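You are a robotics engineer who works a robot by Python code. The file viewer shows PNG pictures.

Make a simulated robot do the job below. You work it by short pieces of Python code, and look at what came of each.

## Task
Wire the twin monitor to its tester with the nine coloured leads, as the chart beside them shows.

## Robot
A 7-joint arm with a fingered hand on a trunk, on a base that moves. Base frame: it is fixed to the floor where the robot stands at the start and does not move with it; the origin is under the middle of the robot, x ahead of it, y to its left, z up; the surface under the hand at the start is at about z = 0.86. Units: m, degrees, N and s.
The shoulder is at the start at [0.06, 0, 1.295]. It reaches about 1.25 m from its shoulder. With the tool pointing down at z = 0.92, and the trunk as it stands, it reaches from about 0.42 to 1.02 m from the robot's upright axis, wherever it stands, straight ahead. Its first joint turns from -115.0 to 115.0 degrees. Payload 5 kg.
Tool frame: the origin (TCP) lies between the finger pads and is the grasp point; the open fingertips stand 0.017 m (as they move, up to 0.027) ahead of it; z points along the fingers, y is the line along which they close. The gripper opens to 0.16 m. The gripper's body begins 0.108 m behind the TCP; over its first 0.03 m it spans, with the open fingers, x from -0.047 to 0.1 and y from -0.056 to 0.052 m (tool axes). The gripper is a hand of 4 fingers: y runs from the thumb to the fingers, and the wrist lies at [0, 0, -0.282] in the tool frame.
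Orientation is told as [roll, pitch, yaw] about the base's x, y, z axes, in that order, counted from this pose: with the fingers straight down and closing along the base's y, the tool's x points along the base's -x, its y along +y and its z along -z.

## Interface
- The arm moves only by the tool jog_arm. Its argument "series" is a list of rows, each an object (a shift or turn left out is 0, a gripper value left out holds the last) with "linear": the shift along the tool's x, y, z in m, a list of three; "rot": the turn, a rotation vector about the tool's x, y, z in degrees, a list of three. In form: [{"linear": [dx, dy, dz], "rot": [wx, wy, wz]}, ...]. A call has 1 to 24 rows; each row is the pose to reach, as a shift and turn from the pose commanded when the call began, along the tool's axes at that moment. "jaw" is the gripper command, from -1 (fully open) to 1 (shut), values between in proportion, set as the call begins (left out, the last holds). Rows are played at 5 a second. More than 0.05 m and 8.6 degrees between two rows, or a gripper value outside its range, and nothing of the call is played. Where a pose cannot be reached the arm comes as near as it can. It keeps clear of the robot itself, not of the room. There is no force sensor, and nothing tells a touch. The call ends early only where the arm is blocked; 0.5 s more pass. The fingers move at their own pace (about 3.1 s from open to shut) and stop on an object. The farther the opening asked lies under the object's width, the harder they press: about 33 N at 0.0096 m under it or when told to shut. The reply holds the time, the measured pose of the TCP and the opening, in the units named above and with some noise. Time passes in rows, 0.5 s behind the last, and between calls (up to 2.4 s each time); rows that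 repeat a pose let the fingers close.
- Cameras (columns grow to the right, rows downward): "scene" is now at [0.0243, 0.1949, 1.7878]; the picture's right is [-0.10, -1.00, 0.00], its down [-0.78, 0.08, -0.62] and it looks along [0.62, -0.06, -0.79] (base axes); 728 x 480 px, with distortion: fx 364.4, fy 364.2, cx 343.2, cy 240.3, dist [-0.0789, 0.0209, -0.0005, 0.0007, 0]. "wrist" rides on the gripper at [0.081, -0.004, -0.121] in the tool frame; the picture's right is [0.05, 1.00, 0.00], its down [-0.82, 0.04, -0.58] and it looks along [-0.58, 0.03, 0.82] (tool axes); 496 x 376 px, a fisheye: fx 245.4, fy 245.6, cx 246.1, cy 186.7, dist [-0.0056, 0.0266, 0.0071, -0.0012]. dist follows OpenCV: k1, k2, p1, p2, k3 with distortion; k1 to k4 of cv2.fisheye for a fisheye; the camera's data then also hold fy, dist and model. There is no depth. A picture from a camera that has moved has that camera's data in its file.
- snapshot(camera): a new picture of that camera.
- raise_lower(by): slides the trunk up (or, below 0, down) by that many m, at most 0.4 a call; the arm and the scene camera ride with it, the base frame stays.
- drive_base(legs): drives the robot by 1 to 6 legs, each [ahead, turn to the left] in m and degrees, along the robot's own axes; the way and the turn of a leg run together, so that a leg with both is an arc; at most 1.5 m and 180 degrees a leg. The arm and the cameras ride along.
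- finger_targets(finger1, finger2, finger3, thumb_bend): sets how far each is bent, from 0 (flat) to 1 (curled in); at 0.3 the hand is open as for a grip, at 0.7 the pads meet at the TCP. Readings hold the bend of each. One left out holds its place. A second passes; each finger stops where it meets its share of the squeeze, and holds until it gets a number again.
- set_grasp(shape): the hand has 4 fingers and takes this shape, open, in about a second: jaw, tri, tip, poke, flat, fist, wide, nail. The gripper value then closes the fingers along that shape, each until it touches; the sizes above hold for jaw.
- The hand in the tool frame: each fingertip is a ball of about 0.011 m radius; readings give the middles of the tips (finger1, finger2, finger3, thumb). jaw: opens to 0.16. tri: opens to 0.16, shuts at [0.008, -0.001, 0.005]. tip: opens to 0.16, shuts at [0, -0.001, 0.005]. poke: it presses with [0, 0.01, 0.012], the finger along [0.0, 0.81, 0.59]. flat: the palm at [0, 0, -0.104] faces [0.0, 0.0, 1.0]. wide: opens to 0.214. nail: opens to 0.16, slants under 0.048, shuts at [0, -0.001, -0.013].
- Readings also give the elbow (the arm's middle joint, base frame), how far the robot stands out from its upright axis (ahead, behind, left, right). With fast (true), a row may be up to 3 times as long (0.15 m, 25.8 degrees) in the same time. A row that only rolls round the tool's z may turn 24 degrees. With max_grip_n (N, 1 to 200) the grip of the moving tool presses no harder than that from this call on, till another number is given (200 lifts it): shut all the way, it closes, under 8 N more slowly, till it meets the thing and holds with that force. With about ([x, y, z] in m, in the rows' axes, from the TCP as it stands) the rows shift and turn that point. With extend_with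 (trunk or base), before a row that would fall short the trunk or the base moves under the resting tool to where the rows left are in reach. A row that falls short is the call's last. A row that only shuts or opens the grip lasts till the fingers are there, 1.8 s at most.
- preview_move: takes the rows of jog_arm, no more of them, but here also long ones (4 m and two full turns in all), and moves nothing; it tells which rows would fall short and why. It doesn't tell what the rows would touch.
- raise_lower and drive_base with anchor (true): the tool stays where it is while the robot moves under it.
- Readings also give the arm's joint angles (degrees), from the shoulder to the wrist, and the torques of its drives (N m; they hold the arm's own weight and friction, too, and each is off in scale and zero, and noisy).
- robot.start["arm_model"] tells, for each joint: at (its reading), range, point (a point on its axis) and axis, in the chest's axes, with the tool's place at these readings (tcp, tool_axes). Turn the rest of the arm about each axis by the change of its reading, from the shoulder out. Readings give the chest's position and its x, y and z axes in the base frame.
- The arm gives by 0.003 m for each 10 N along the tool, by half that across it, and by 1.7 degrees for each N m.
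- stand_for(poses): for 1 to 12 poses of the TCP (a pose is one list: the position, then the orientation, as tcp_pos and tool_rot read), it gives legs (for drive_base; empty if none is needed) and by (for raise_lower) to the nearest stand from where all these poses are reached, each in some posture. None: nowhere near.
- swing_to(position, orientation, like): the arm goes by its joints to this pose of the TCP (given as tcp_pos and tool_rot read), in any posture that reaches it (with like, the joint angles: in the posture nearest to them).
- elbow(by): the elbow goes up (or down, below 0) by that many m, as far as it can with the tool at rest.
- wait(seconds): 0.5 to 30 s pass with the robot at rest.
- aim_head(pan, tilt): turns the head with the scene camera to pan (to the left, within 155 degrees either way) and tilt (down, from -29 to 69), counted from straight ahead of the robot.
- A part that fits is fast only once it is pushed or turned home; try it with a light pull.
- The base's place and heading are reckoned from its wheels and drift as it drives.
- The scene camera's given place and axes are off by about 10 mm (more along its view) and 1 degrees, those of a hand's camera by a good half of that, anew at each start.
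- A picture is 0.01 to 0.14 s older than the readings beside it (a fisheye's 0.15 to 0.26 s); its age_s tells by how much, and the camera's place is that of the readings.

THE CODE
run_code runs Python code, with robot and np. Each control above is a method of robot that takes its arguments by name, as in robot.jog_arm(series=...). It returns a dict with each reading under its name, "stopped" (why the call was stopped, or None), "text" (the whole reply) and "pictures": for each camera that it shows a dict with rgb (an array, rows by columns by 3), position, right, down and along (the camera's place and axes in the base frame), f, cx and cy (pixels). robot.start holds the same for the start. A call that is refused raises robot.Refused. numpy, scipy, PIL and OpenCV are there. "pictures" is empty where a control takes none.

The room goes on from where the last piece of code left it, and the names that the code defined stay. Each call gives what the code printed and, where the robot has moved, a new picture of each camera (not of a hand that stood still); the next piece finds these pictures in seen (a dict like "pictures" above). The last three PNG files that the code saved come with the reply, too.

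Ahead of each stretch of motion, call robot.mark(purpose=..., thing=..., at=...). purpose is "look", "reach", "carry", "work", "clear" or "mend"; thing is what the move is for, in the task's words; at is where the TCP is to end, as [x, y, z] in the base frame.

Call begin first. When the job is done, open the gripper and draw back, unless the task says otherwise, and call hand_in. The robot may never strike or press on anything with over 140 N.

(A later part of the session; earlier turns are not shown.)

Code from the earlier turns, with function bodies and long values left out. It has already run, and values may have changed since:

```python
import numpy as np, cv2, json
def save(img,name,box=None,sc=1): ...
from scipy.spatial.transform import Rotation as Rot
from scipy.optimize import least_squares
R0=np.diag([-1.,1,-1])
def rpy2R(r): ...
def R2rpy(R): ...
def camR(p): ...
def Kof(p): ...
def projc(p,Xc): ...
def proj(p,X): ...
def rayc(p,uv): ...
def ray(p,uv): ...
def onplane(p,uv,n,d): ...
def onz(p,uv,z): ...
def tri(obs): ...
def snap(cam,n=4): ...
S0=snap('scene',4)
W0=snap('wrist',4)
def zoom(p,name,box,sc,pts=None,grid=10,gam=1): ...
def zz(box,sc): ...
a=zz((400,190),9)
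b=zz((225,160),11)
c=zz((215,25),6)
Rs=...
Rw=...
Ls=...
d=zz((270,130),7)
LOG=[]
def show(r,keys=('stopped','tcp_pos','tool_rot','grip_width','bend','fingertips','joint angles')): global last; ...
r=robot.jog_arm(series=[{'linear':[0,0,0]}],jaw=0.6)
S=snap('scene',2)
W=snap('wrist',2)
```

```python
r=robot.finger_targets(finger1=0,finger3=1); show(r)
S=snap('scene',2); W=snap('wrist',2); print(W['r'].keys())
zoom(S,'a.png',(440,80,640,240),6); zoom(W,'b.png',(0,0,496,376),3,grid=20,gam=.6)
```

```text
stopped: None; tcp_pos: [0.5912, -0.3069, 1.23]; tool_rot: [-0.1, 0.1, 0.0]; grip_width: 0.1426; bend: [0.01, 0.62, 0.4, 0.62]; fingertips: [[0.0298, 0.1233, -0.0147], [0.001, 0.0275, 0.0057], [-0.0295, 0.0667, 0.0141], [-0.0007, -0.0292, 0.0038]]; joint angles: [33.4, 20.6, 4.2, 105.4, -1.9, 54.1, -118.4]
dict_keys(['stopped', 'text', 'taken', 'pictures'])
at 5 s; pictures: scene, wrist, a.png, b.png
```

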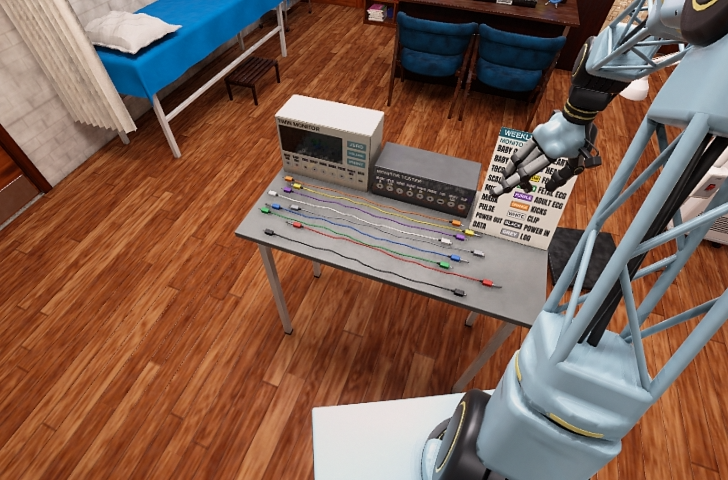

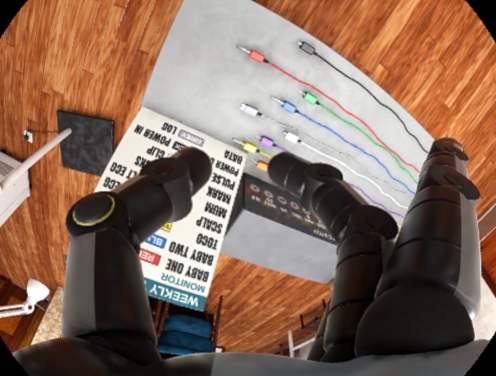

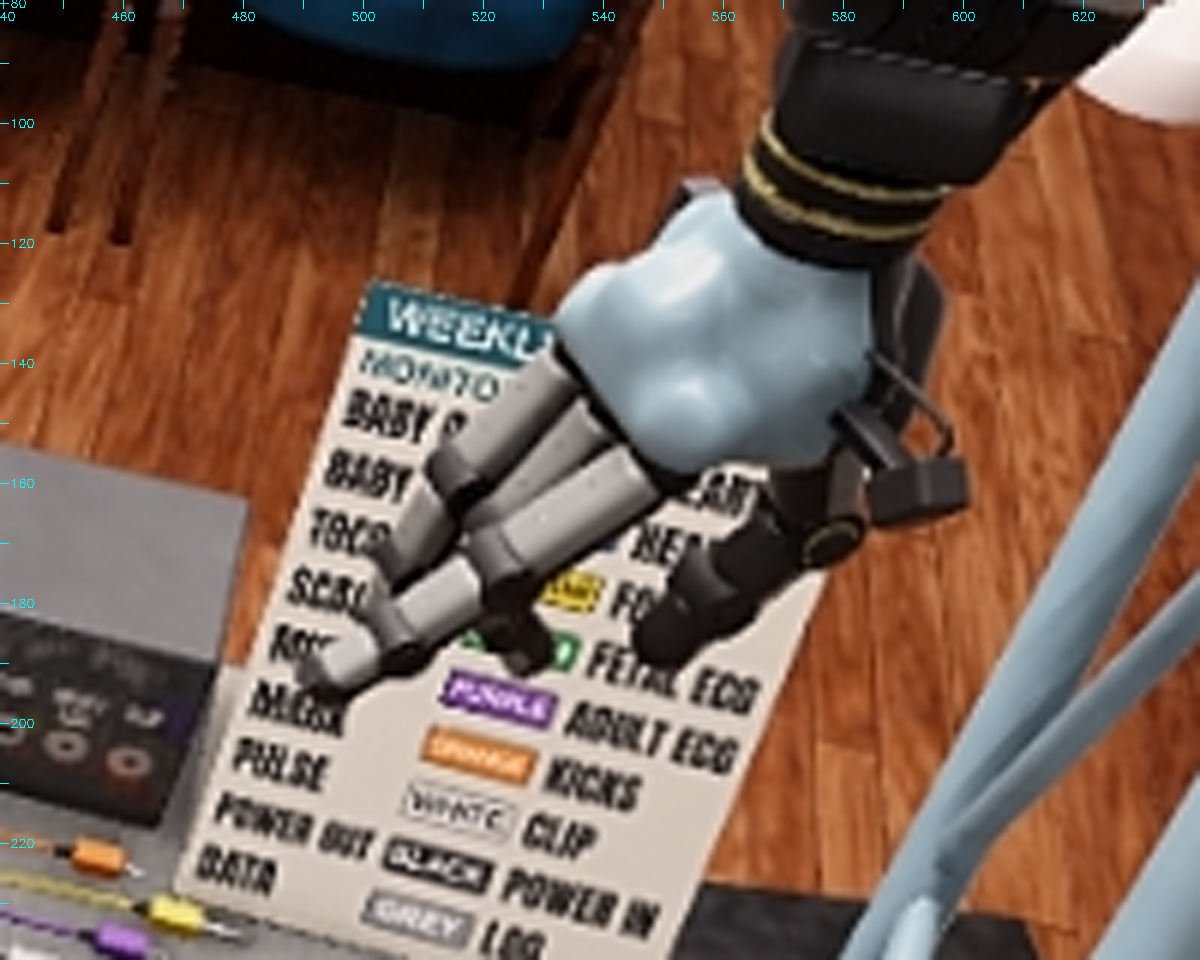

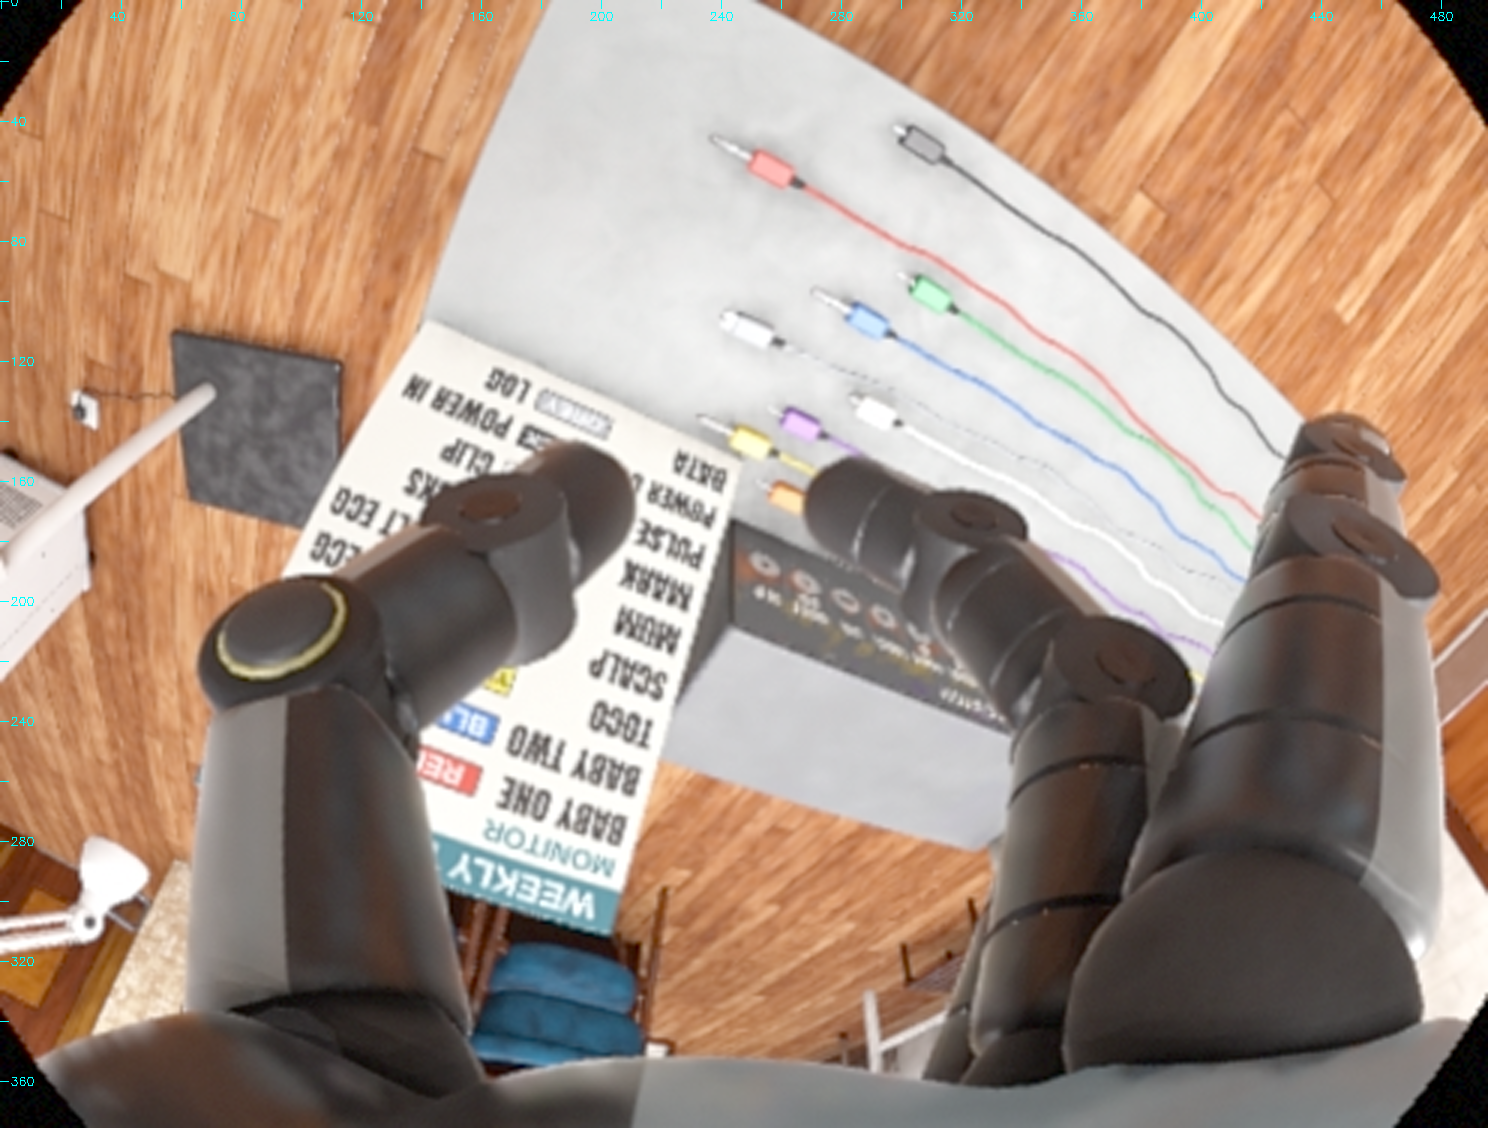

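```python
PSI=np.radians(-25.5)
def setT(psi):
    global PSI,RT
    PSI=psi; RT=np.array([[np.cos(psi),-np.sin(psi),0],[np.sin(psi),np.cos(psi),0],[0,0,1]])
setT(PSI)
def T2B(p): return np.array(p,float)@RT.T
def B2T(p): return np.array(p,float)@RT
for z in(0.2,0.3,0.4,0.5): print(z,onz(S0,[(313,408),(480,392),(314,478)],z).ravel())
print('legs',B2T(onz(S0,[(289,333),(317,276),(458,388),(470,324)],0)))
for k in Rs: print(k,B2T(onz(S0,Ls[k],.862)[0]),B2T(onz(S0,Rs[k],.862)[0]))
AM=robot.start['arm_model']
def fk(q,chest=None):
    R=np.eye(3);t=np.zeros(3);pts=[]
    for i in range(7):
        ax=np.array(AM['axis'][i]);ax/=np.linalg.norm(ax);p=np.array(AM['point'][i])
        pts.append(R@p+t)
        Ri=Rot.from_rotvec(ax*np.radians(q[i]-AM['at'][i])).as_matrix()
        t=t+R@(p-Ri@p);R=R@Ri
    return R@np.array(AM['tcp'])+t,R@np.array(AM['tool_axes']).T,np.array(pts)
def Rtool(yaw,th,roll=0):
    # plug axis at yaw (table frame), fingers tilted th toward it, roll about the plug axis (+ lifts the finger side)
    return Rot.from_euler('z',yaw,degrees=True).as_matrix()@Rot.from_euler('x',roll,degrees=True).as_matrix()@Rot.from_euler('y',-th,degrees=True).as_matrix()@R0
rng=np.array(AM['range'])
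def ik(p,R,q0):
    def f(q):
        a,b,_=fk(q); return np.r_[(a-p)*100,Rot.from_matrix(b@R.T).as_rotvec()*30,q[2]*0.002]
    s=least_squares(f,np.clip(q0,rng[:,0]+1,rng[:,1]-1),bounds=(rng[:,0],rng[:,1])); return s.x,np.abs(s.fun[:6]).max()
print(Rtool(0,30))
for base in[(0.10,0.38,0)]:
  for nm,p,yaw in[('mL',(.84,.74,.905),0),('mR',(.84,.45,.905),0),('tR',(.84,.1,.905),0),('pL',(.57,.68,.865),90),('pL2',(.82,.73,.865),90),('pR',(.56,.05,.865),-90),('pR2',(.82,.1,.865),-90)]:
    for roll in(0,-25,25):
        Rb=Rot.from_euler('z',-base[2],degrees=True).as_matrix()
        q,e=ik(Rb@(np.array(p)-[base[0],base[1],1.294]),Rb@Rtool(yaw,30,roll),[0,30,0,100,0,50,-90-yaw*.6]); print(nm,roll,q.round(),round(e,2))
```

```text
0.2 [ 0.4037  0.2833  0.2     0.394  -0.425   0.2     0.1504  0.2929  0.2   ]
0.3 [ 0.3798  0.2778  0.3     0.3707 -0.386   0.3     0.1424  0.2868  0.3   ]
0.4 [ 0.3559  0.2722  0.4     0.3474 -0.3469  0.4     0.1345  0.2806  0.4   ]
0.5 [ 0.332   0.2666  0.5     0.3241 -0.3079  0.5     0.1265  0.2744  0.5   ]
legs [[ 0.583   0.7222  0.    ]
 [ 0.9606  0.7191  0.    ]
 [ 0.5987 -0.1604  0.    ]
 [ 0.9558 -0.1652  0.    ]]
orange [0.8314 0.7298 0.862 ] [0.8254 0.1019 0.862 ]
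yellow [0.8046 0.683  0.862 ] [0.7985 0.0545 0.862 ]
purple [0.7746 0.7071 0.862 ] [0.7667 0.0798 0.862 ]
white [0.7406 0.7518 0.862 ] [0.7349 0.124  0.862 ]
grey [0.7038 0.6456 0.862 ] [0.7212 0.0179 0.862 ]
blue [0.6849 0.7099 0.862 ] [0.6779 0.082  0.862 ]
green [0.6561 0.7375 0.862 ] [0.639  0.1092 0.862 ]
red [0.633  0.6039 0.862 ] [ 0.6185 -0.0251  0.862 ]
black [0.5727 0.6789 0.862 ] [0.5568 0.0508 0.862 ]
[[-0.866  0.     0.5  ]
 [ 0.     1.     0.   ]
 [-0.5    0.    -0.866]]
mL 0 [ -34.   54.   -0.  103.   81.  -16. -141.] 0.0
mL -25 [-41.  60.  -0.  92. -67.  41.   1.] 0.0
mL 25 [-25.  53.   0. 110. -18. -22. -39.] 0.0
mR 0 [ -7.  49.  -0. 119.  12. -18. -95.] 0.0
mR -25 [ -18.   52.   -0.  115. -110.   32.   27.] 0.0
mR 25 [  4.  51.   0. 119. -50. -31. -34.] 0.0
tR 0 [ 27.  52.   0. 110. -59. -16. -56.] 0.0
tR -25 [  18.   52.   -0.  115.   26.  -26. -142.] 0.0
tR 25 [  55.   60.   25.  100.   49.   21. -172.] 0.0
pL 0 [-21.  51.   0. 131. -65. -31. -95.] 0.0
pL -25 [ -27.   56.    0.  141.  -20.  -54. -142.] 0.0
pL 25 [  12.   64.   34.  117.    8.   23. -172.] 0.0
pL2 0 [   6.   66.   33.   94.   -0.   19. -172.] 0.0
pL2 -25 [ -21.   58.    0.  109.  -47.  -28. -117.] 0.0
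pL2 25 [  -2.   72.   23.   74.   16.   53. -172.] 0.0
pR 0 [ 25.  51.  -0. 131.  61. -31. -86.] 0.0
pR -25 [ 21.  56.  -0. 117. -66.  41.  36.] 0.0
pR 25 [ 33.  55.  -0. 140.  16. -53. -40.] 0.0
pR2 0 [ 12.  59.  -0.  97. -63.  33.  45.] 0.0
pR2 -25 [ 10.  68.  -0.  77. -40.  60.  11.] 0.0
pR2 25 [ 14.  57.  -0. 112.  52. -30. -61.] 0.0
at 5 s; pictures: none, as the robot has not moved
```

```python
for base,ch in[((0.0,0.38),0.894),((0.05,0.38),0.80),((-0.05,0.38),0.85),((0.0,0.30),0.80)]:
  print(base,ch)
  for nm,p,yaw in[('mL',(.84,.74,.905),0),('mR',(.84,.45,.905),0),('tR',(.84,.1,.905),0),('pL',(.57,.68,.865),90),('pL2',(.82,.73,.865),90),('pR',(.56,.05,.865),-90),('pR2',(.82,.1,.865),-90)]:
    o=''
    for roll in(0,-25,25):
        q,e=ik((np.array(p)-[base[0],base[1],ch]),Rtool(yaw,30,roll),[0,30,0,100,yaw*.3,50,-90-yaw*.6]); o+=f'{q.round()[[0,1,3,4,5,6]]} {e:.1f} '
    print(nm,o)
```

```text
(0.0, 0.38) 0.894
mL [-29.  31.  83. -22.  41. -47.] 0.0 [-36.  39.  73. -42.  62. -43.] 0.0 [-22.  27.  92.  22.  24. -78.] 0.0 
mR [ -6.  21.  99.  -6.  30. -79.] 0.0 [-15.  25.  97. -46.  42. -51.] 0.0 [   3.   22.  101.   44.   34. -119.] 0.0 
tR [  24.   27.   90.   20.   37. -127.] 0.0 [ 15.  25.  97. -31.  25. -88.] 0.0 [  31.   33.   82.   43.   56. -137.] 0.0 
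pL [  27.   19.  117.   20.   41. -172.] 0.0 [  48.   17.  131.   10.   11. -172.] 0.0 [  -3.   25.  104.   32.   70. -172.] 0.0 
pL2 [  -5.   40.   74.   21.   59. -172.] 0.0 [   9.   34.   94.    4.   25. -172.] 0.0 [ -14.   54.   49.   35.   93. -163.] 0.0 
pR [ 21.  13. 117. -40.  46.   7.] 0.0 [ 17.  24. 104. -38.  71.  -5.] 0.0 [ 25.   5. 131. -62.  19.  37.] 0.0 
pR2 [ 10.  37.  78. -33.  63.   5.] 0.0 [  9.  52.  54. -34.  93. -12.] 0.0 [ 12.  28.  98. -48.  34.  30.] 0.0 
(0.05, 0.38) 0.8
mL [-31.  23.  84. -20.  49. -48.] 0.0 [-38.  31.  74. -40.  68. -46.] 0.0 [-24.  19.  94.  15.  31. -70.] 0.0 
mR [ -7.  12.  99.  -5.  39. -80.] 0.0 [-16.  15.  98. -41.  49. -58.] 0.0 [   3.   13.  102.   37.   41. -110.] 0.0 
tR [  25.   19.   90.   18.   45. -125.] 0.0 [ 17.  16.  98. -23.  32. -98.] 0.0 [  33.   25.   83.   41.   63. -133.] 0.0 
pL [  50.    7.  117.   26.   52. -172.] 0.0 [ -81.  -12.  130.   16.   23. -172.] 0.0 [ -16.   14.  105.   36.   79. -171.] 0.0 
pL2 [ -11.   30.   78.   27.   65. -172.] 0.0 [  11.   24.   97.    9.   31. -172.] 0.0 [ -14.   44.   56.   35.   95. -161.] 0.0 
pR [ 23.   3. 117. -35.  54.  -3.] 0.0 [ 19.  14. 105. -37.  77. -12.] 0.0 [ 29.  -7. 130. -37.  26.   7.] 0.0 
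pR2 [ 11.  28.  81. -32.  68.   0.] 0.0 [ 10.  42.  60. -34.  96. -15.] 0.0 [ 13.  18. 100. -40.  39.  21.] 0.0 
(-0.05, 0.38) 0.85
mL [-28.  35.  71. -18.  48. -54.] 0.0 [-34.  43.  60. -39.  68. -51.] 0.0 [-20.  31.  81.  18.  32. -75.] 0.0 
mR [ -6.  25.  87.  -5.  38. -81.] 0.0 [-14.  28.  86. -40.  47. -60.] 0.0 [   3.   26.   89.   38.   40. -110.] 0.0 
tR [  22.   31.   78.   16.   44. -121.] 0.0 [ 14.  28.  86. -25.  33. -94.] 0.0 [  29.   37.   70.   40.   61. -129.] 0.0 
pL [  19.   19.  108.   21.   49. -172.] 0.0 [  45.   17.  123.    9.   19. -172.] 0.0 [ -12.   26.   93.   35.   79. -172.] 0.0 
pL2 [ -11.   44.   60.   26.   69. -172.] 0.0 [   6.   36.   84.    4.   33. -172.] 0.0 [ -13.   71.   10.   38.  111. -150.] 0.1 
pR [ 19.  15. 108. -36.  53.   2.] 0.0 [ 16.  26.  94. -37.  78.  -9.] 0.0 [ 23.   6. 122. -49.  25.  24.] 0.0 
pR2 [ 10.  42.  64. -31.  72.  -0.] 0.0 [  9.  63.  27. -35. 107. -21.] 0.0 [ 11.  31.  87. -41.  40.  22.] 0.0 
(0.0, 0.3) 0.8
mL [-35.  34.  66. -20.  56. -48.] 0.0 [-40.  44.  52. -38.  77. -50.] 0.0 [-28.  28.  80.   9.  35. -61.] 0.0 
mR [-13.  19.  89. -10.  42. -71.] 0.0 [-22.  24.  86. -40.  55. -56.] 0.0 [ -4.  18.  94.  32.  38. -99.] 0.0 
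tR [  17.   21.   87.   12.   44. -114.] 0.0 [  9.  19.  93. -29.  37. -87.] 0.0 [  25.   26.   83.   40.   58. -126.] 0.0 
pL [ -19.   11.  107.   33.   53. -172.] 0.0 [  37.    5.  121.   21.   23. -172.] 0.0 [ -21.   22.   94.   38.   79. -164.] 0.0 
pL2 [ -21.   40.   61.   30.   70. -167.] 0.0 [ -11.   29.   84.   15.   35. -172.] 0.0 [ -19.   60.   27.   37.  104. -149.] 0.0 
pR [ 12.   5. 114. -35.  59.   5.] 0.0 [ 10.  17. 101. -34.  82.  -6.] 0.0 [ 15.  -5. 128. -44.  33.  24.] 0.0 
pR2 [  4.  33.  73. -31.  74.   4.] 0.0 [  4.  49.  48. -33. 104. -13.] 0.0 [  5.  22.  94. -41.  45.  27.] 0.0
at 5 s; pictures: none, as the robot has not moved
```

```python
robot.mark(purpose='reach',thing='stand in front of the monitor and tester',at=[0.577,-0.35,1.23])
r=robot.drive_base(legs=[[0,46],[0.253,0],[0,-71.5]]); show(r); print(r['text'])
```

```text
stopped: None; tcp_pos: [0.5811, -0.3495, 1.2307]; tool_rot: [0.0, -0.1, -25.3]; grip_width: 0.1434; bend: [0.0, 0.62, 1.0, 0.62]; fingertips: [[0.0292, 0.1243, -0.0153], [0.001, 0.0275, 0.0057], [-0.0294, -0.0252, -0.0527], [-0.0002, -0.0288, 0.0049]]; joint angles: [33.4, 20.5, 4.2, 105.4, -1.8, 54.1, -118.4]
time_s: 12.6
tcp_pos: [0.5811, -0.3495, 1.2307]
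tool_rot: [0.0, -0.1, -25.3]
grip_width: 0.1434
shape: fingers
bend: [0.0, 0.62, 1.0, 0.62]
fingertips: [[0.0292, 0.1243, -0.0153], [0.001, 0.0275, 0.0057], [-0.0294, -0.0252, -0.0527], [-0.0002, -0.0288, 0.0049]]
joint angles: [33.4, 20.5, 4.2, 105.4, -1.8, 54.1, -118.4]
joint torques: [-2.92, -21.59, -3.14, -14.64, 0.01, 0.69, 0.32]
elbow: [0.3483, -0.0292, 1.7455]
trunk travel left (down, up): [-0.65, 0.34]
robot x, y, heading: [0.1791, 0.1826, -25.3]
stands out: [0.658, 0.31, 0.35, 0.389]
chest position: [0.1775, 0.1804, 1.2952]
chest axes: [[0.9042, -0.4272, -0.0001], [0.4272, 0.9042, 0.0001], [0.0001, -0.0001, 1.0]]
head pan, tilt: [-5.6, 51.8]
at 13 s; pictures: scene, wrist
```

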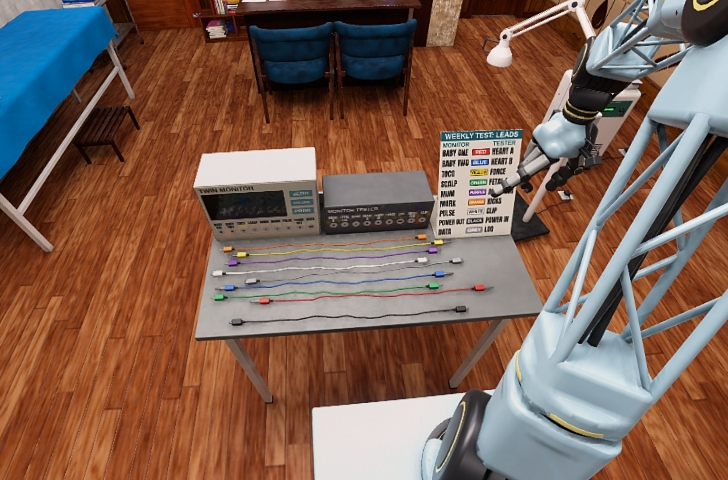

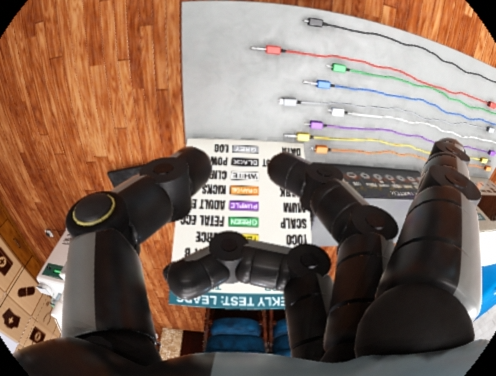

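```python
S1=snap('scene',4); W1=snap('wrist',4)
zoom(S1,'a.png',(425,120,545,245),8,grid=0); zoom(W1,'b.png',(0,0,496,376),3,grid=20,gam=.7); zoom(S1,'c.png',(190,170,510,345),5)
```

```text
at 13 s; pictures: a.png, b.png, c.png
```

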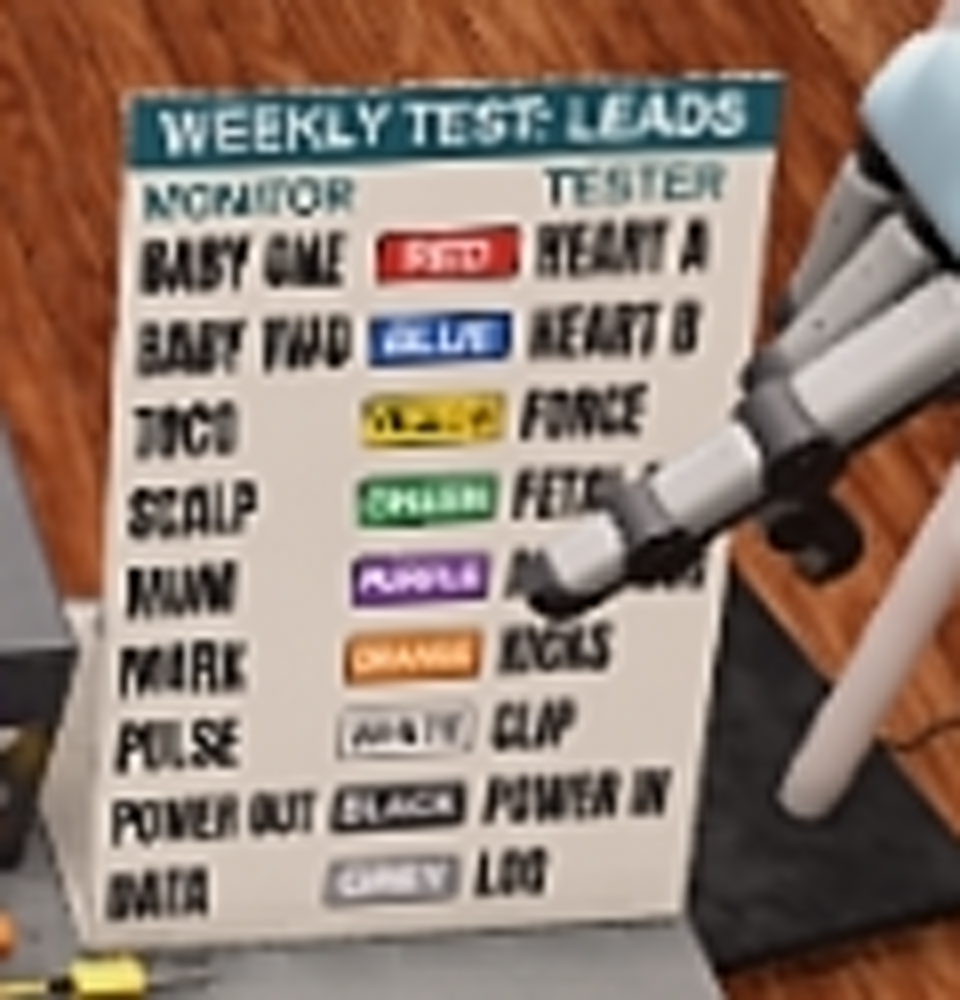

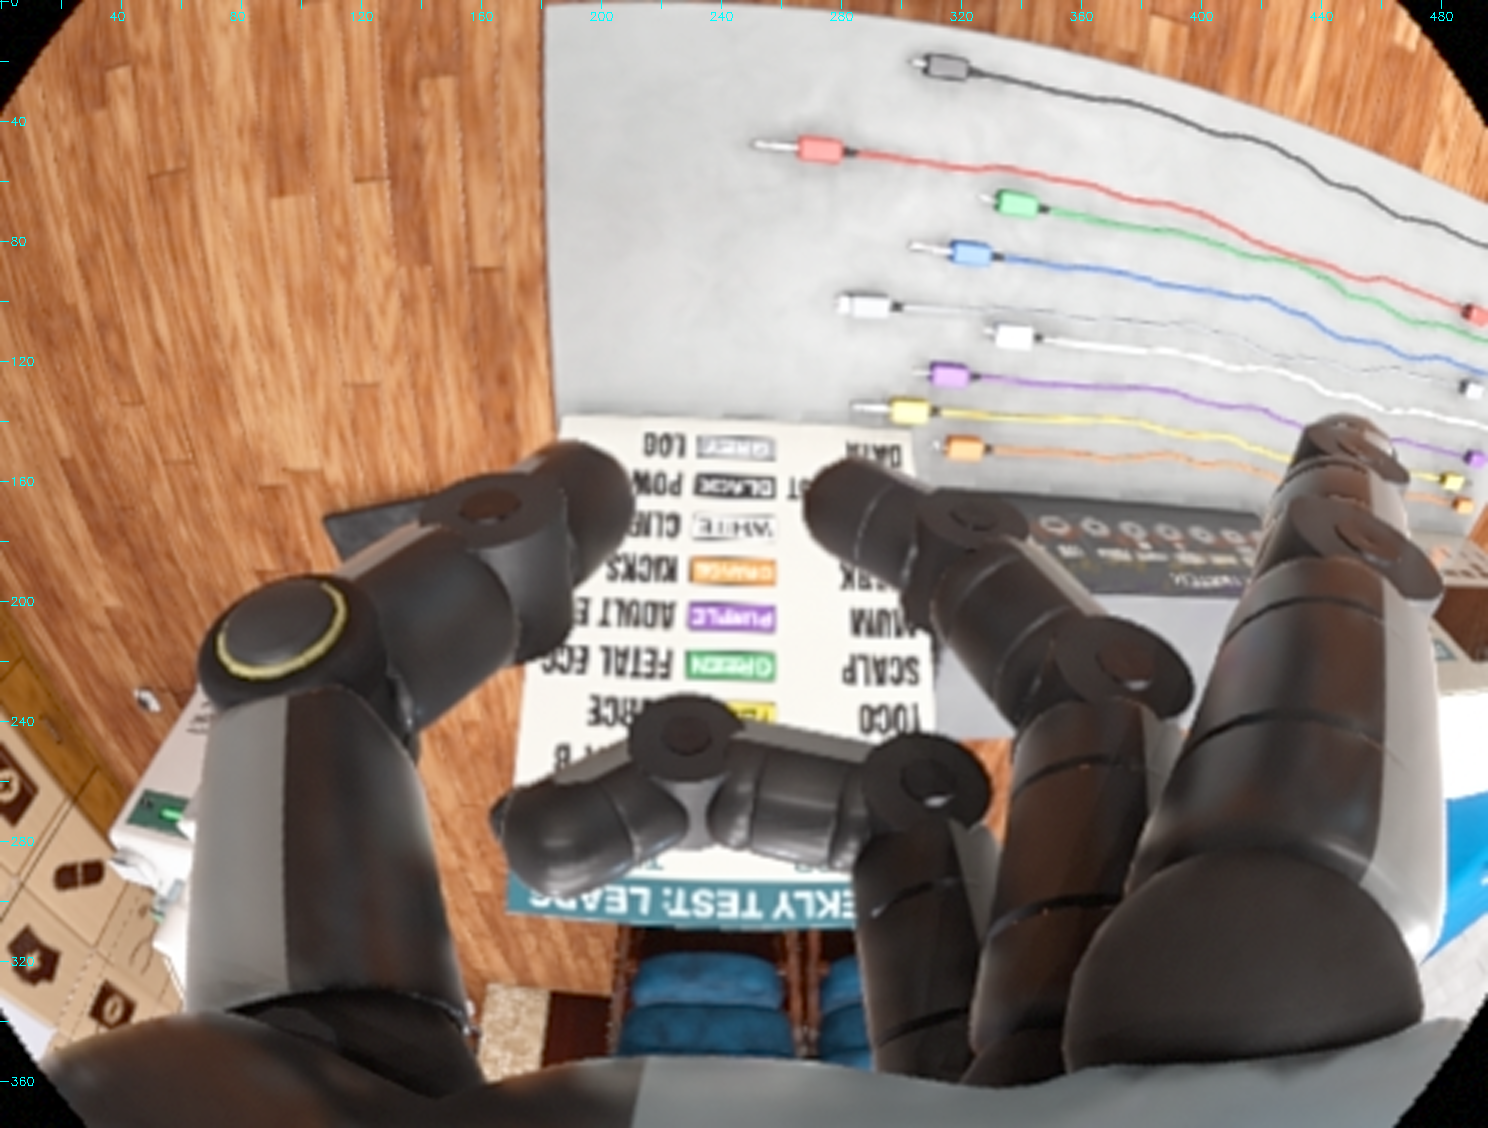

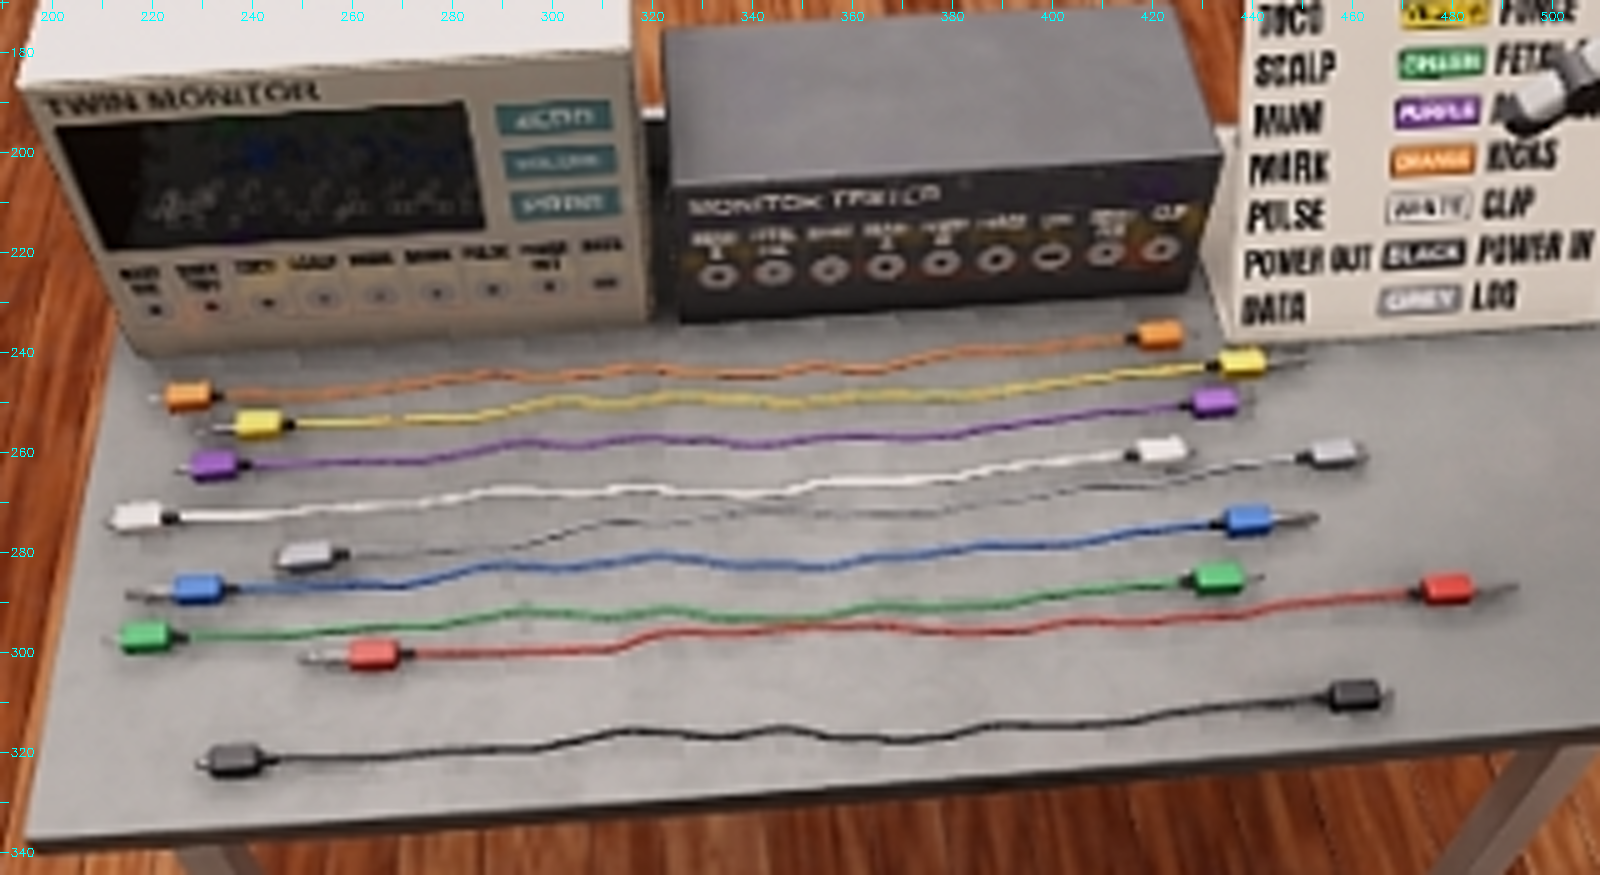

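```python
print(B2T(last['tcp_pos']))
robot.mark(purpose='reach',thing='grey lead (come down to working height)',at=[0.581,-0.35,0.99])
r=robot.raise_lower(by=-0.24); show(r)
r=robot.raise_lower(by=-0.2,anchor=True); show(r)
r=robot.aim_head(pan=-5,tilt=38); show(r); print(r['text'])
```

```text
[ 0.675  -0.0653  1.2307]
stopped: None; tcp_pos: [0.5811, -0.3505, 1.0366]; tool_rot: [0.0, 0.0, -25.3]; grip_width: 0.1434; bend: [0.0, 0.62, 1.0, 0.62]; fingertips: [[0.0292, 0.1243, -0.0153], [0.001, 0.0275, 0.0057], [-0.0294, -0.0252, -0.0527], [-0.0002, -0.0288, 0.0049]]; joint angles: [33.3, 20.5, 4.1, 105.3, -1.8, 54.3, -118.4]
stopped: None; tcp_pos: [0.5812, -0.3505, 1.0364]; tool_rot: [0.0, 0.0, -25.3]; grip_width: 0.1434; bend: [0.0, 0.62, 1.0, 0.62]; fingertips: [[0.0292, 0.1243, -0.0153], [0.001, 0.0275, 0.0057], [-0.0294, -0.0252, -0.0527], [-0.0002, -0.0288, 0.0049]]; joint angles: [33.6, 19.7, 4.4, 104.5, -1.9, 55.9, -118.4]
stopped: None; tcp_pos: [0.5811, -0.3504, 1.0362]; tool_rot: [0.0, 0.0, -25.3]; grip_width: 0.1434; bend: [0.0, 0.62, 1.0, 0.62]; fingertips: [[0.0292, 0.1243, -0.0153], [0.001, 0.0275, 0.0057], [-0.0294, -0.0252, -0.0527], [-0.0002, -0.0288, 0.0049]]; joint angles: [33.6, 19.7, 4.4, 104.5, -1.9, 55.9, -118.4]
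time_s: 17.8
tcp_pos: [0.5811, -0.3504, 1.0362]
tool_rot: [0.0, 0.0, -25.3]
grip_width: 0.1434
shape: fingers
bend: [0.0, 0.62, 1.0, 0.62]
fingertips: [[0.0292, 0.1243, -0.0153], [0.001, 0.0275, 0.0057], [-0.0294, -0.0252, -0.0527], [-0.0002, -0.0288, 0.0049]]
joint angles: [33.6, 19.7, 4.4, 104.5, -1.9, 55.9, -118.4]
joint torques: [-2.9, -21.44, -3.33, -13.96, 0.02, 0.63, 0.08]
elbow: [0.3383, -0.0211, 1.5399]
trunk travel left (down, up): [-0.437, 0.553]
robot x, y, heading: [0.1791, 0.1826, -25.2]
stands out: [0.658, 0.31, 0.35, 0.389]
chest position: [0.177, 0.1818, 1.0848]
chest axes: [[0.9046, -0.4263, -0.0001], [0.4263, 0.9046, 0.0], [0.0, -0.0001, 1.0]]
head pan, tilt: [-5.0, 38.0]
at 18 s; pictures: scene, wrist
```

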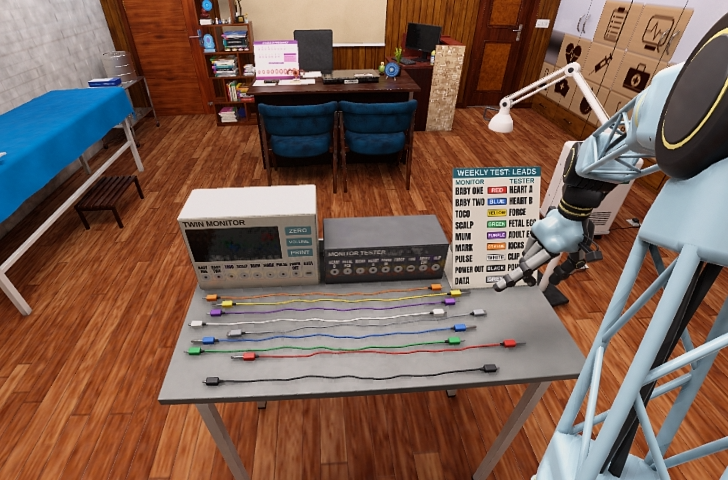

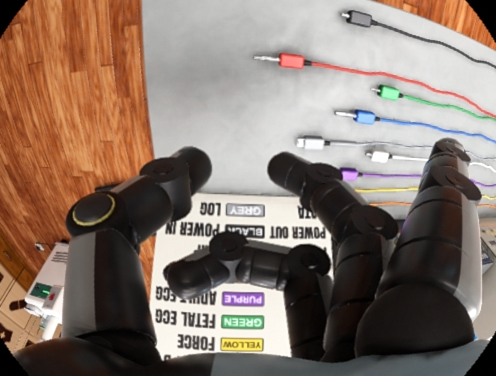

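```python
print(LOG[-3]['text']); print('-----'); print(LOG[-2]['text'])
S2=snap('scene',4); W2=snap('wrist',4)
zoom(S2,'a.png',(175,215,455,305),6)
```

```text
time_s: 15.6
tcp_pos: [0.5811, -0.3505, 1.0366]
tool_rot: [0.0, 0.0, -25.3]
grip_width: 0.1434
shape: fingers
bend: [0.0, 0.62, 1.0, 0.62]
fingertips: [[0.0292, 0.1243, -0.0153], [0.001, 0.0275, 0.0057], [-0.0294, -0.0252, -0.0527], [-0.0002, -0.0288, 0.0049]]
joint angles: [33.3, 20.5, 4.1, 105.3, -1.8, 54.3, -118.4]
joint torques: [-3.27, -20.27, -2.65, -13.61, 0.18, 0.66, 0.04]
elbow: [0.3463, -0.0277, 1.5539]
out of reach, approached as far as the arm can: row 1 (row 1: the arm would meet the robot's body; short by 0.045 m and 0.0 degrees)
trunk travel left (down, up): [-0.455, 0.535]
robot x, y, heading: [0.1791, 0.1826, -25.2]
stands out: [0.659, 0.31, 0.35, 0.389]
chest position: [0.1767, 0.1811, 1.0999]
chest axes: [[0.9046, -0.4263, -0.0001], [0.4263, 0.9046, 0.0001], [0.0, -0.0002, 1.0]]
head pan, tilt: [-5.6, 51.8]
-----
time_s: 16.6
tcp_pos: [0.5812, -0.3505, 1.0364]
tool_rot: [0.0, 0.0, -25.3]
grip_width: 0.1434
shape: fingers
bend: [0.0, 0.62, 1.0, 0.62]
fingertips: [[0.0292, 0.1243, -0.0153], [0.001, 0.0275, 0.0057], [-0.0294, -0.0252, -0.0527], [-0.0002, -0.0288, 0.0049]]
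joint angles: [33.6, 19.7, 4.4, 104.5, -1.9, 55.9, -118.4]
joint torques: [-2.35, -19.51, -3.05, -14.68, -0.05, 0.63, 0.14]
elbow: [0.3383, -0.0211, 1.5399]
out of reach, approached as far as the arm can: row 1
trunk travel left (down, up): [-0.437, 0.553]
robot x, y, heading: [0.1791, 0.1826, -25.2]
stands out: [0.658, 0.31, 0.35, 0.389]
chest position: [0.1771, 0.1818, 1.0848]
chest axes: [[0.9046, -0.4263, -0.0001], [0.4263, 0.9046, 0.0001], [0.0001, -0.0001, 1.0]]
head pan, tilt: [-5.6, 51.8]
at 18 s; pictures: a.png
```

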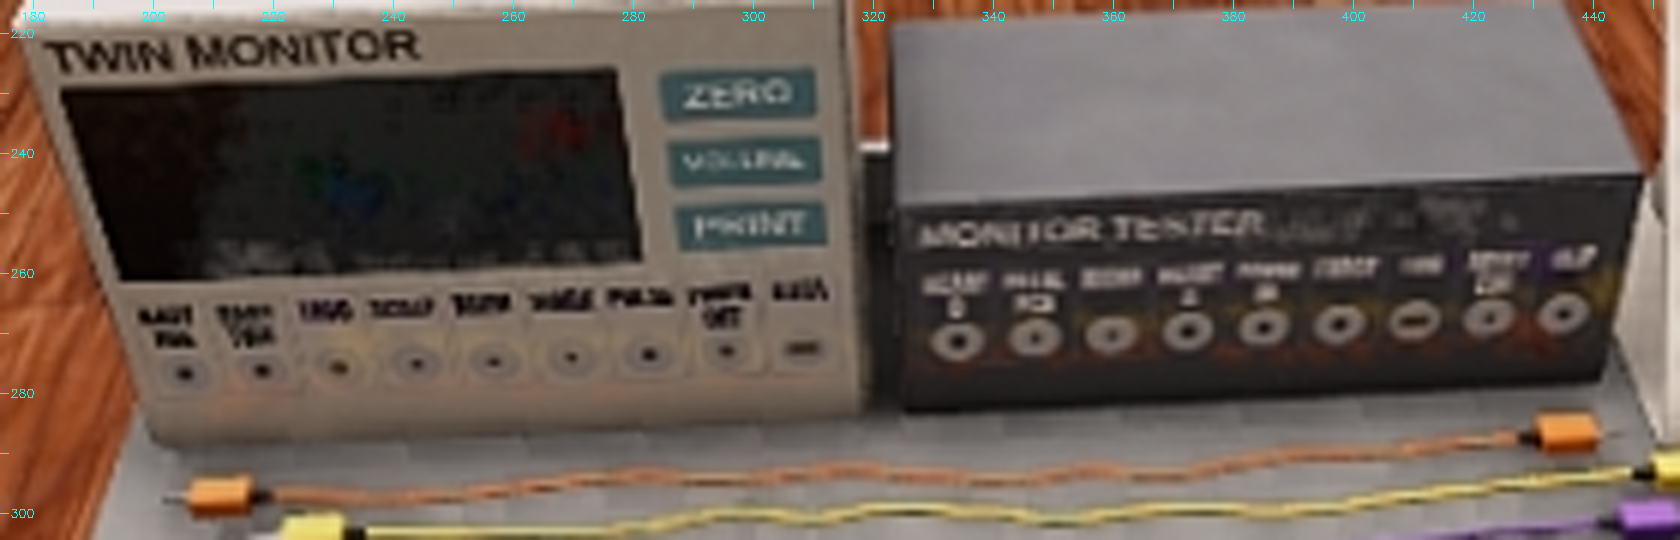

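```python
def chestT():
    return B2T(last['chest position']), RT.T@np.array(last['chest axes']).T
cp,cR=chestT(); print(cp,cR)
for du in(0,-0.08):
  for nm,p,yaw in[('mL',(.84,.74,.905),0),('mR',(.84,.45,.905),0),('tM',(.84,.25,.905),0),('tMb',(.76,.25,.92),0),('tR',(.84,.1,.905),0),('pL',(.57,.68,.865),90),('pL2',(.82,.73,.865),90),('pR',(.56,.05,.865),-90),('pR2',(.82,.1,.865),-90)]:
    o=''
    for roll in(0,-25,25):
        q,e=ik(cR.T@(np.array(p)-cp-[du,0,0]),cR.T@Rtool(yaw,28,roll),[0,30,0,100,yaw*.3,50,-90-yaw*.6]); o+=f'{q.round()[[0,1,2,3,4,5,6]]} {e:.1f} '
    print(nm,o)
```

```text
[0.0815 0.2403 1.0848] [[ 1.     -0.0047  0.    ]
 [ 0.0047  1.     -0.0001]
 [-0.0001  0.      1.    ]]
mL [-41.  43.  -0.  87. -35.  33. -22.] 0.0 [-47.  53.  -0.  72. -43.  61. -26.] 0.0 [-35.  39.   0.  99.  23.   6. -71.] 0.0 
mR [-20.  30.  -0. 112. -41.  14. -32.] 0.0 [-29.  36.  -0. 106. -60.  40. -19.] 0.0 [ -10.   30.    0.  117.   92.   16. -160.] 0.0 
tM [ -1.  27.  -0. 118.  -4.   7. -85.] 0.0 [-11.  30.  -0. 116. -76.  28. -17.] 0.0 [  10.   30.    0.  117.   78.   27. -163.] 0.0 
tMb [ -1.  20.  -0. 129.  -9.   3. -80.] 0.0 [-13.  23.  -0. 127. -82.  28.  -9.] 0.0 [  11.   23.    0.  128.   84.   27. -172.] 0.0 
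tR [  14.   29.    0.  115.   37.   11. -139.] 0.0 [  4.  30.  -0. 118. -88.  20. -18.] 0.0 [  24.   33.    0.  110.   65.   36. -162.] 0.0 
pL [  -8.   33.   33.  124.   28.   13. -172.] 0.0 [ -43.   26.    0.  135.  -15.  -19. -127.] 0.0 [ -14.   39.   20.  111.   36.   44. -172.] 0.0 
pL2 [ -19.   48.   13.   85.   26.   37. -172.] 0.0 [ -17.   43.   20.  101.   14.    3. -172.] 0.0 [ -24.   59.    0.   64.   38.   72. -166.] 0.0 
pR [  8.  22.  -0. 138. -63.  32.  50.] 0.0 [  7.  31.  -0. 124. -39.  54.  19.] 0.0 [  -8.   21.  -20.  147. -122.   21.  119.] 2.2 
pR2 [  1.  40.  -0. 101. -40.  47.  29.] 0.0 [  1.  51.  -0.  82. -29.  75.   8.] 0.0 [  1.  34.  -0. 117. -84.  28.  82.] 0.0 
mL [-37.  50.   0.  74. -29.  37. -32.] 0.0 [-43.  60.   0.  57. -41.  64. -34.] 0.0 [-31.  45.   0.  87.  20.  12. -71.] 0.0 
mR [-18.  37.  -0. 100. -27.  18. -48.] 0.0 [-26.  42.  -0.  94. -55.  41. -29.] 0.0 [  -9.   36.    0.  105.   72.   18. -140.] 0.0 
tM [ -1.  34.   0. 106.  -2.  13. -88.] 0.0 [-10.  37.  -0. 104. -66.  29. -29.] 0.0 [   9.   36.    0.  105.   67.   28. -150.] 0.0 
tMb [ -1.  26.  -0. 118.  -3.   8. -86.] 0.0 [-11.  29.  -0. 116. -73.  29. -20.] 0.0 [  10.   29.    0.  117.   75.   28. -160.] 0.0 
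tR [  13.   35.    0.  103.   22.   15. -122.] 0.0 [  3.  36.  -0. 106. -72.  21. -35.] 0.0 [  21.   39.   -0.   98.   59.   37. -152.] 0.0 
pL [  -9.   36.   28.  114.   24.   20. -172.] 0.0 [ -37.   30.    0.  127.  -34.  -15. -113.] 0.0 [ -17.   43.   13.  100.   35.   52. -172.] 0.0 
pL2 [ -21.   55.    8.   69.   26.   47. -172.] 0.0 [ -16.   49.   19.   89.   11.   10. -172.] 0.0 [ -22.   71.    0.   39.   35.   83. -160.] 0.0 
pR [  7.  27.  -0. 128. -55.  35.  41.] 0.0 [  6.  36.  -0. 112. -36.  59.  15.] 0.0 [   9.   24.   -0.  142. -118.   28.  113.] 0.0 
pR2 [  1.  47.  -0.  86. -36.  53.  23.] 0.0 [  1.  59.  -0.  63. -28.  83.   3.] 0.0 [  1.  40.  -0. 105. -72.  29.  69.] 0.0
at 18 s; pictures: none, as the robot has not moved
```

```python
from scipy.spatial.transform import Slerp
import pickle
# camera in tool frame (as given), from still pictures
def camtool(W,r):
    R=rpy2R(r['tool_rot']); return R.T@(W['position']-np.array(r['tcp_pos'])), R.T@camR(W)
ct=[camtool(W0,robot.start),camtool(W2,last)]
CT_p=np.mean([c[0] for c in ct],0); CT_R=Rot.from_matrix([c[1] for c in ct]).mean().as_matrix(); print(CT_p,ct[0][0]-ct[1][0]); print(CT_R)
def meas(r=None):
    r=r or last; return B2T(r['tcp_pos']), RT.T@rpy2R(r['tool_rot'])
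CMD=meas()
def ang(Ra,Rb): return np.degrees(Rot.from_matrix(Ra.T@Rb).magnitude())
def plan(way,step=0.04,astep=7.5,blend=0.03,ease=True,start=None):
    st=start or CMD
    P=[st[0]]+[np.array(w[0],float) for w in way]; Rr=[st[1]]+[w[1] for w in way]
    # dense path, time-like parameter in rows
    dp=[P[0]];dr=[Rot.from_matrix(Rr[0]).as_quat()];s=[0.]
    for i in range(len(way)):
        stp=way[i][2] if len(way[i])>2 else step
        n=max(np.linalg.norm(P[i+1]-P[i])/stp,ang(Rr[i],Rr[i+1])/astep,1e-3)
        m=max(2,int(np.ceil(n*10))); t=np.linspace(0,1,m+1)[1:]
        q=Slerp([0,1],Rot.from_matrix([Rr[i],Rr[i+1]]))(t).as_quat()
        for tt,qq in zip(t,q): dp.append(P[i]+(P[i+1]-P[i])*tt); dr.append(qq if qq@dr[-1]>0 else -qq); s.append(s[-1]+n/m)
    dp=np.array(dp);dr=np.array(dr);s=np.array(s);L=s[-1]
    w=0.8 if (ease and L>2.5) else 0.   # box filter (rows): rounds corners, eases the ends
    N=int(np.ceil(L+2*w-1e-6)) or 1; out=[]
    for k in range(1,N+1):
        c=-w+(L+2*w)*k/N; ss=np.clip(c+np.linspace(-w,w,17),0,L)
        p=np.array([np.interp(ss,s,dp[:,j]).mean() for j in range(3)]); q=np.array([np.interp(ss,s,dr[:,j]).mean() for j in range(4)])
        out.append((p,Rot.from_quat(q).as_matrix()))
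    out[-1]=(P[-1],Rr[-1]); return out
def rows(poses,st): return [{'linear':[float(x) for x in st[1].T@(p-st[0])],'rot':[float(x) for x in Rot.from_matrix(st[1].T@R).as_rotvec(degrees=True)]} for p,R in poses]
def notes(r):
    known=('time_s','tcp_pos','tool_rot','grip_width','shape','bend','fingertips','joint angles','joint torques','elbow','joints allow','trunk travel','robot x','stands out','chest','head pan')
    return [l for l in r['text'].split('\n') if not l.startswith(known)]
def rep(r):
    global last; last=r; LOG.append({k:v for k,v in r.items() if k!='pictures'})
    p,R=meas(r); print('t',r['time_s'],'T',p,'q',r['joint angles'],'bend',r['bend'],'stop',r['stopped'],notes(r))
def play(poses,sync=True,**kw):
    global CMD
    n=int(np.ceil(len(poses)/24)); 
    for idx in np.array_split(np.arange(len(poses)),n):
        ch=[poses[i] for i in idx]
        r=robot.jog_arm(series=rows(ch,CMD),**kw); rep(r); CMD=ch[-1]
        if r['stopped'] or any('out of reach' in l for l in notes(r)):
            CMD=meas(r); print('!!! short'); return r
    m=meas(r); print('   err mm',(m[0]-CMD[0])*1000,'deg',round(ang(m[1],CMD[1]),2))
    if sync: CMD=m
    return r
def go(way,sync=True,kw={},**k): return play(plan(way,**k),sync,**kw)
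def prev(way,**k):
    po=plan(way,**k); print(len(po),'rows'); po=po if len(po)<=24 else [po[i] for i in np.linspace(0,len(po)-1,24).round().astype(int)]
    print(robot.preview_move(series=rows(po,CMD))['text'])
def mark(purpose,thing,pT): robot.mark(purpose=purpose,thing=thing,at=[round(float(x),4) for x in T2B(pT)])
VIEWS={}
def look(name,n=3,cam='wrist'):
    W=snap(cam,n); W['rd']={k:v for k,v in last.items() if k!='pictures'}; W.pop('all'); W.pop('r'); VIEWS[name]=W; return W
W2['rd']={k:v for k,v in last.items() if k!='pictures'}; VIEWS['w2']=W2
way=[((0.79,0.22,1.0),Rtool(0,28))]
prev(way)
mark('look','tester sockets, on the way to the grey lead',way[-1][0]); go(way)
W=look('t1'); zoom(W,'a.png',(0,0,496,250),3,grid=20)
```

```text
[ 0.0799 -0.0036 -0.1195] [-0.0011 -0.0012 -0.0008]
[[ 0.0515 -0.8147 -0.5775]
 [ 0.9987  0.0419  0.03  ]
 [-0.0002 -0.5783  0.8158]]
10 rows
every row is in reach
fingertips at the last pose, as now bent (base frame): [[0.83, -0.013, 0.998], [0.821, -0.118, 0.994], [0.798, -0.164, 1.06], [0.797, -0.168, 0.995]]
t 20.8 T [0.7903 0.219  0.9972] q [10.0, 15.2, 8.3, 122.3, -3.6, 14.7, -88.9] bend [0.0, 0.62, 1.0, 0.62] stop None []
   err mm [ 0.3188 -1.0279 -2.8   ] deg 0.27
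at 21 s; pictures: scene, wrist, a.png
```

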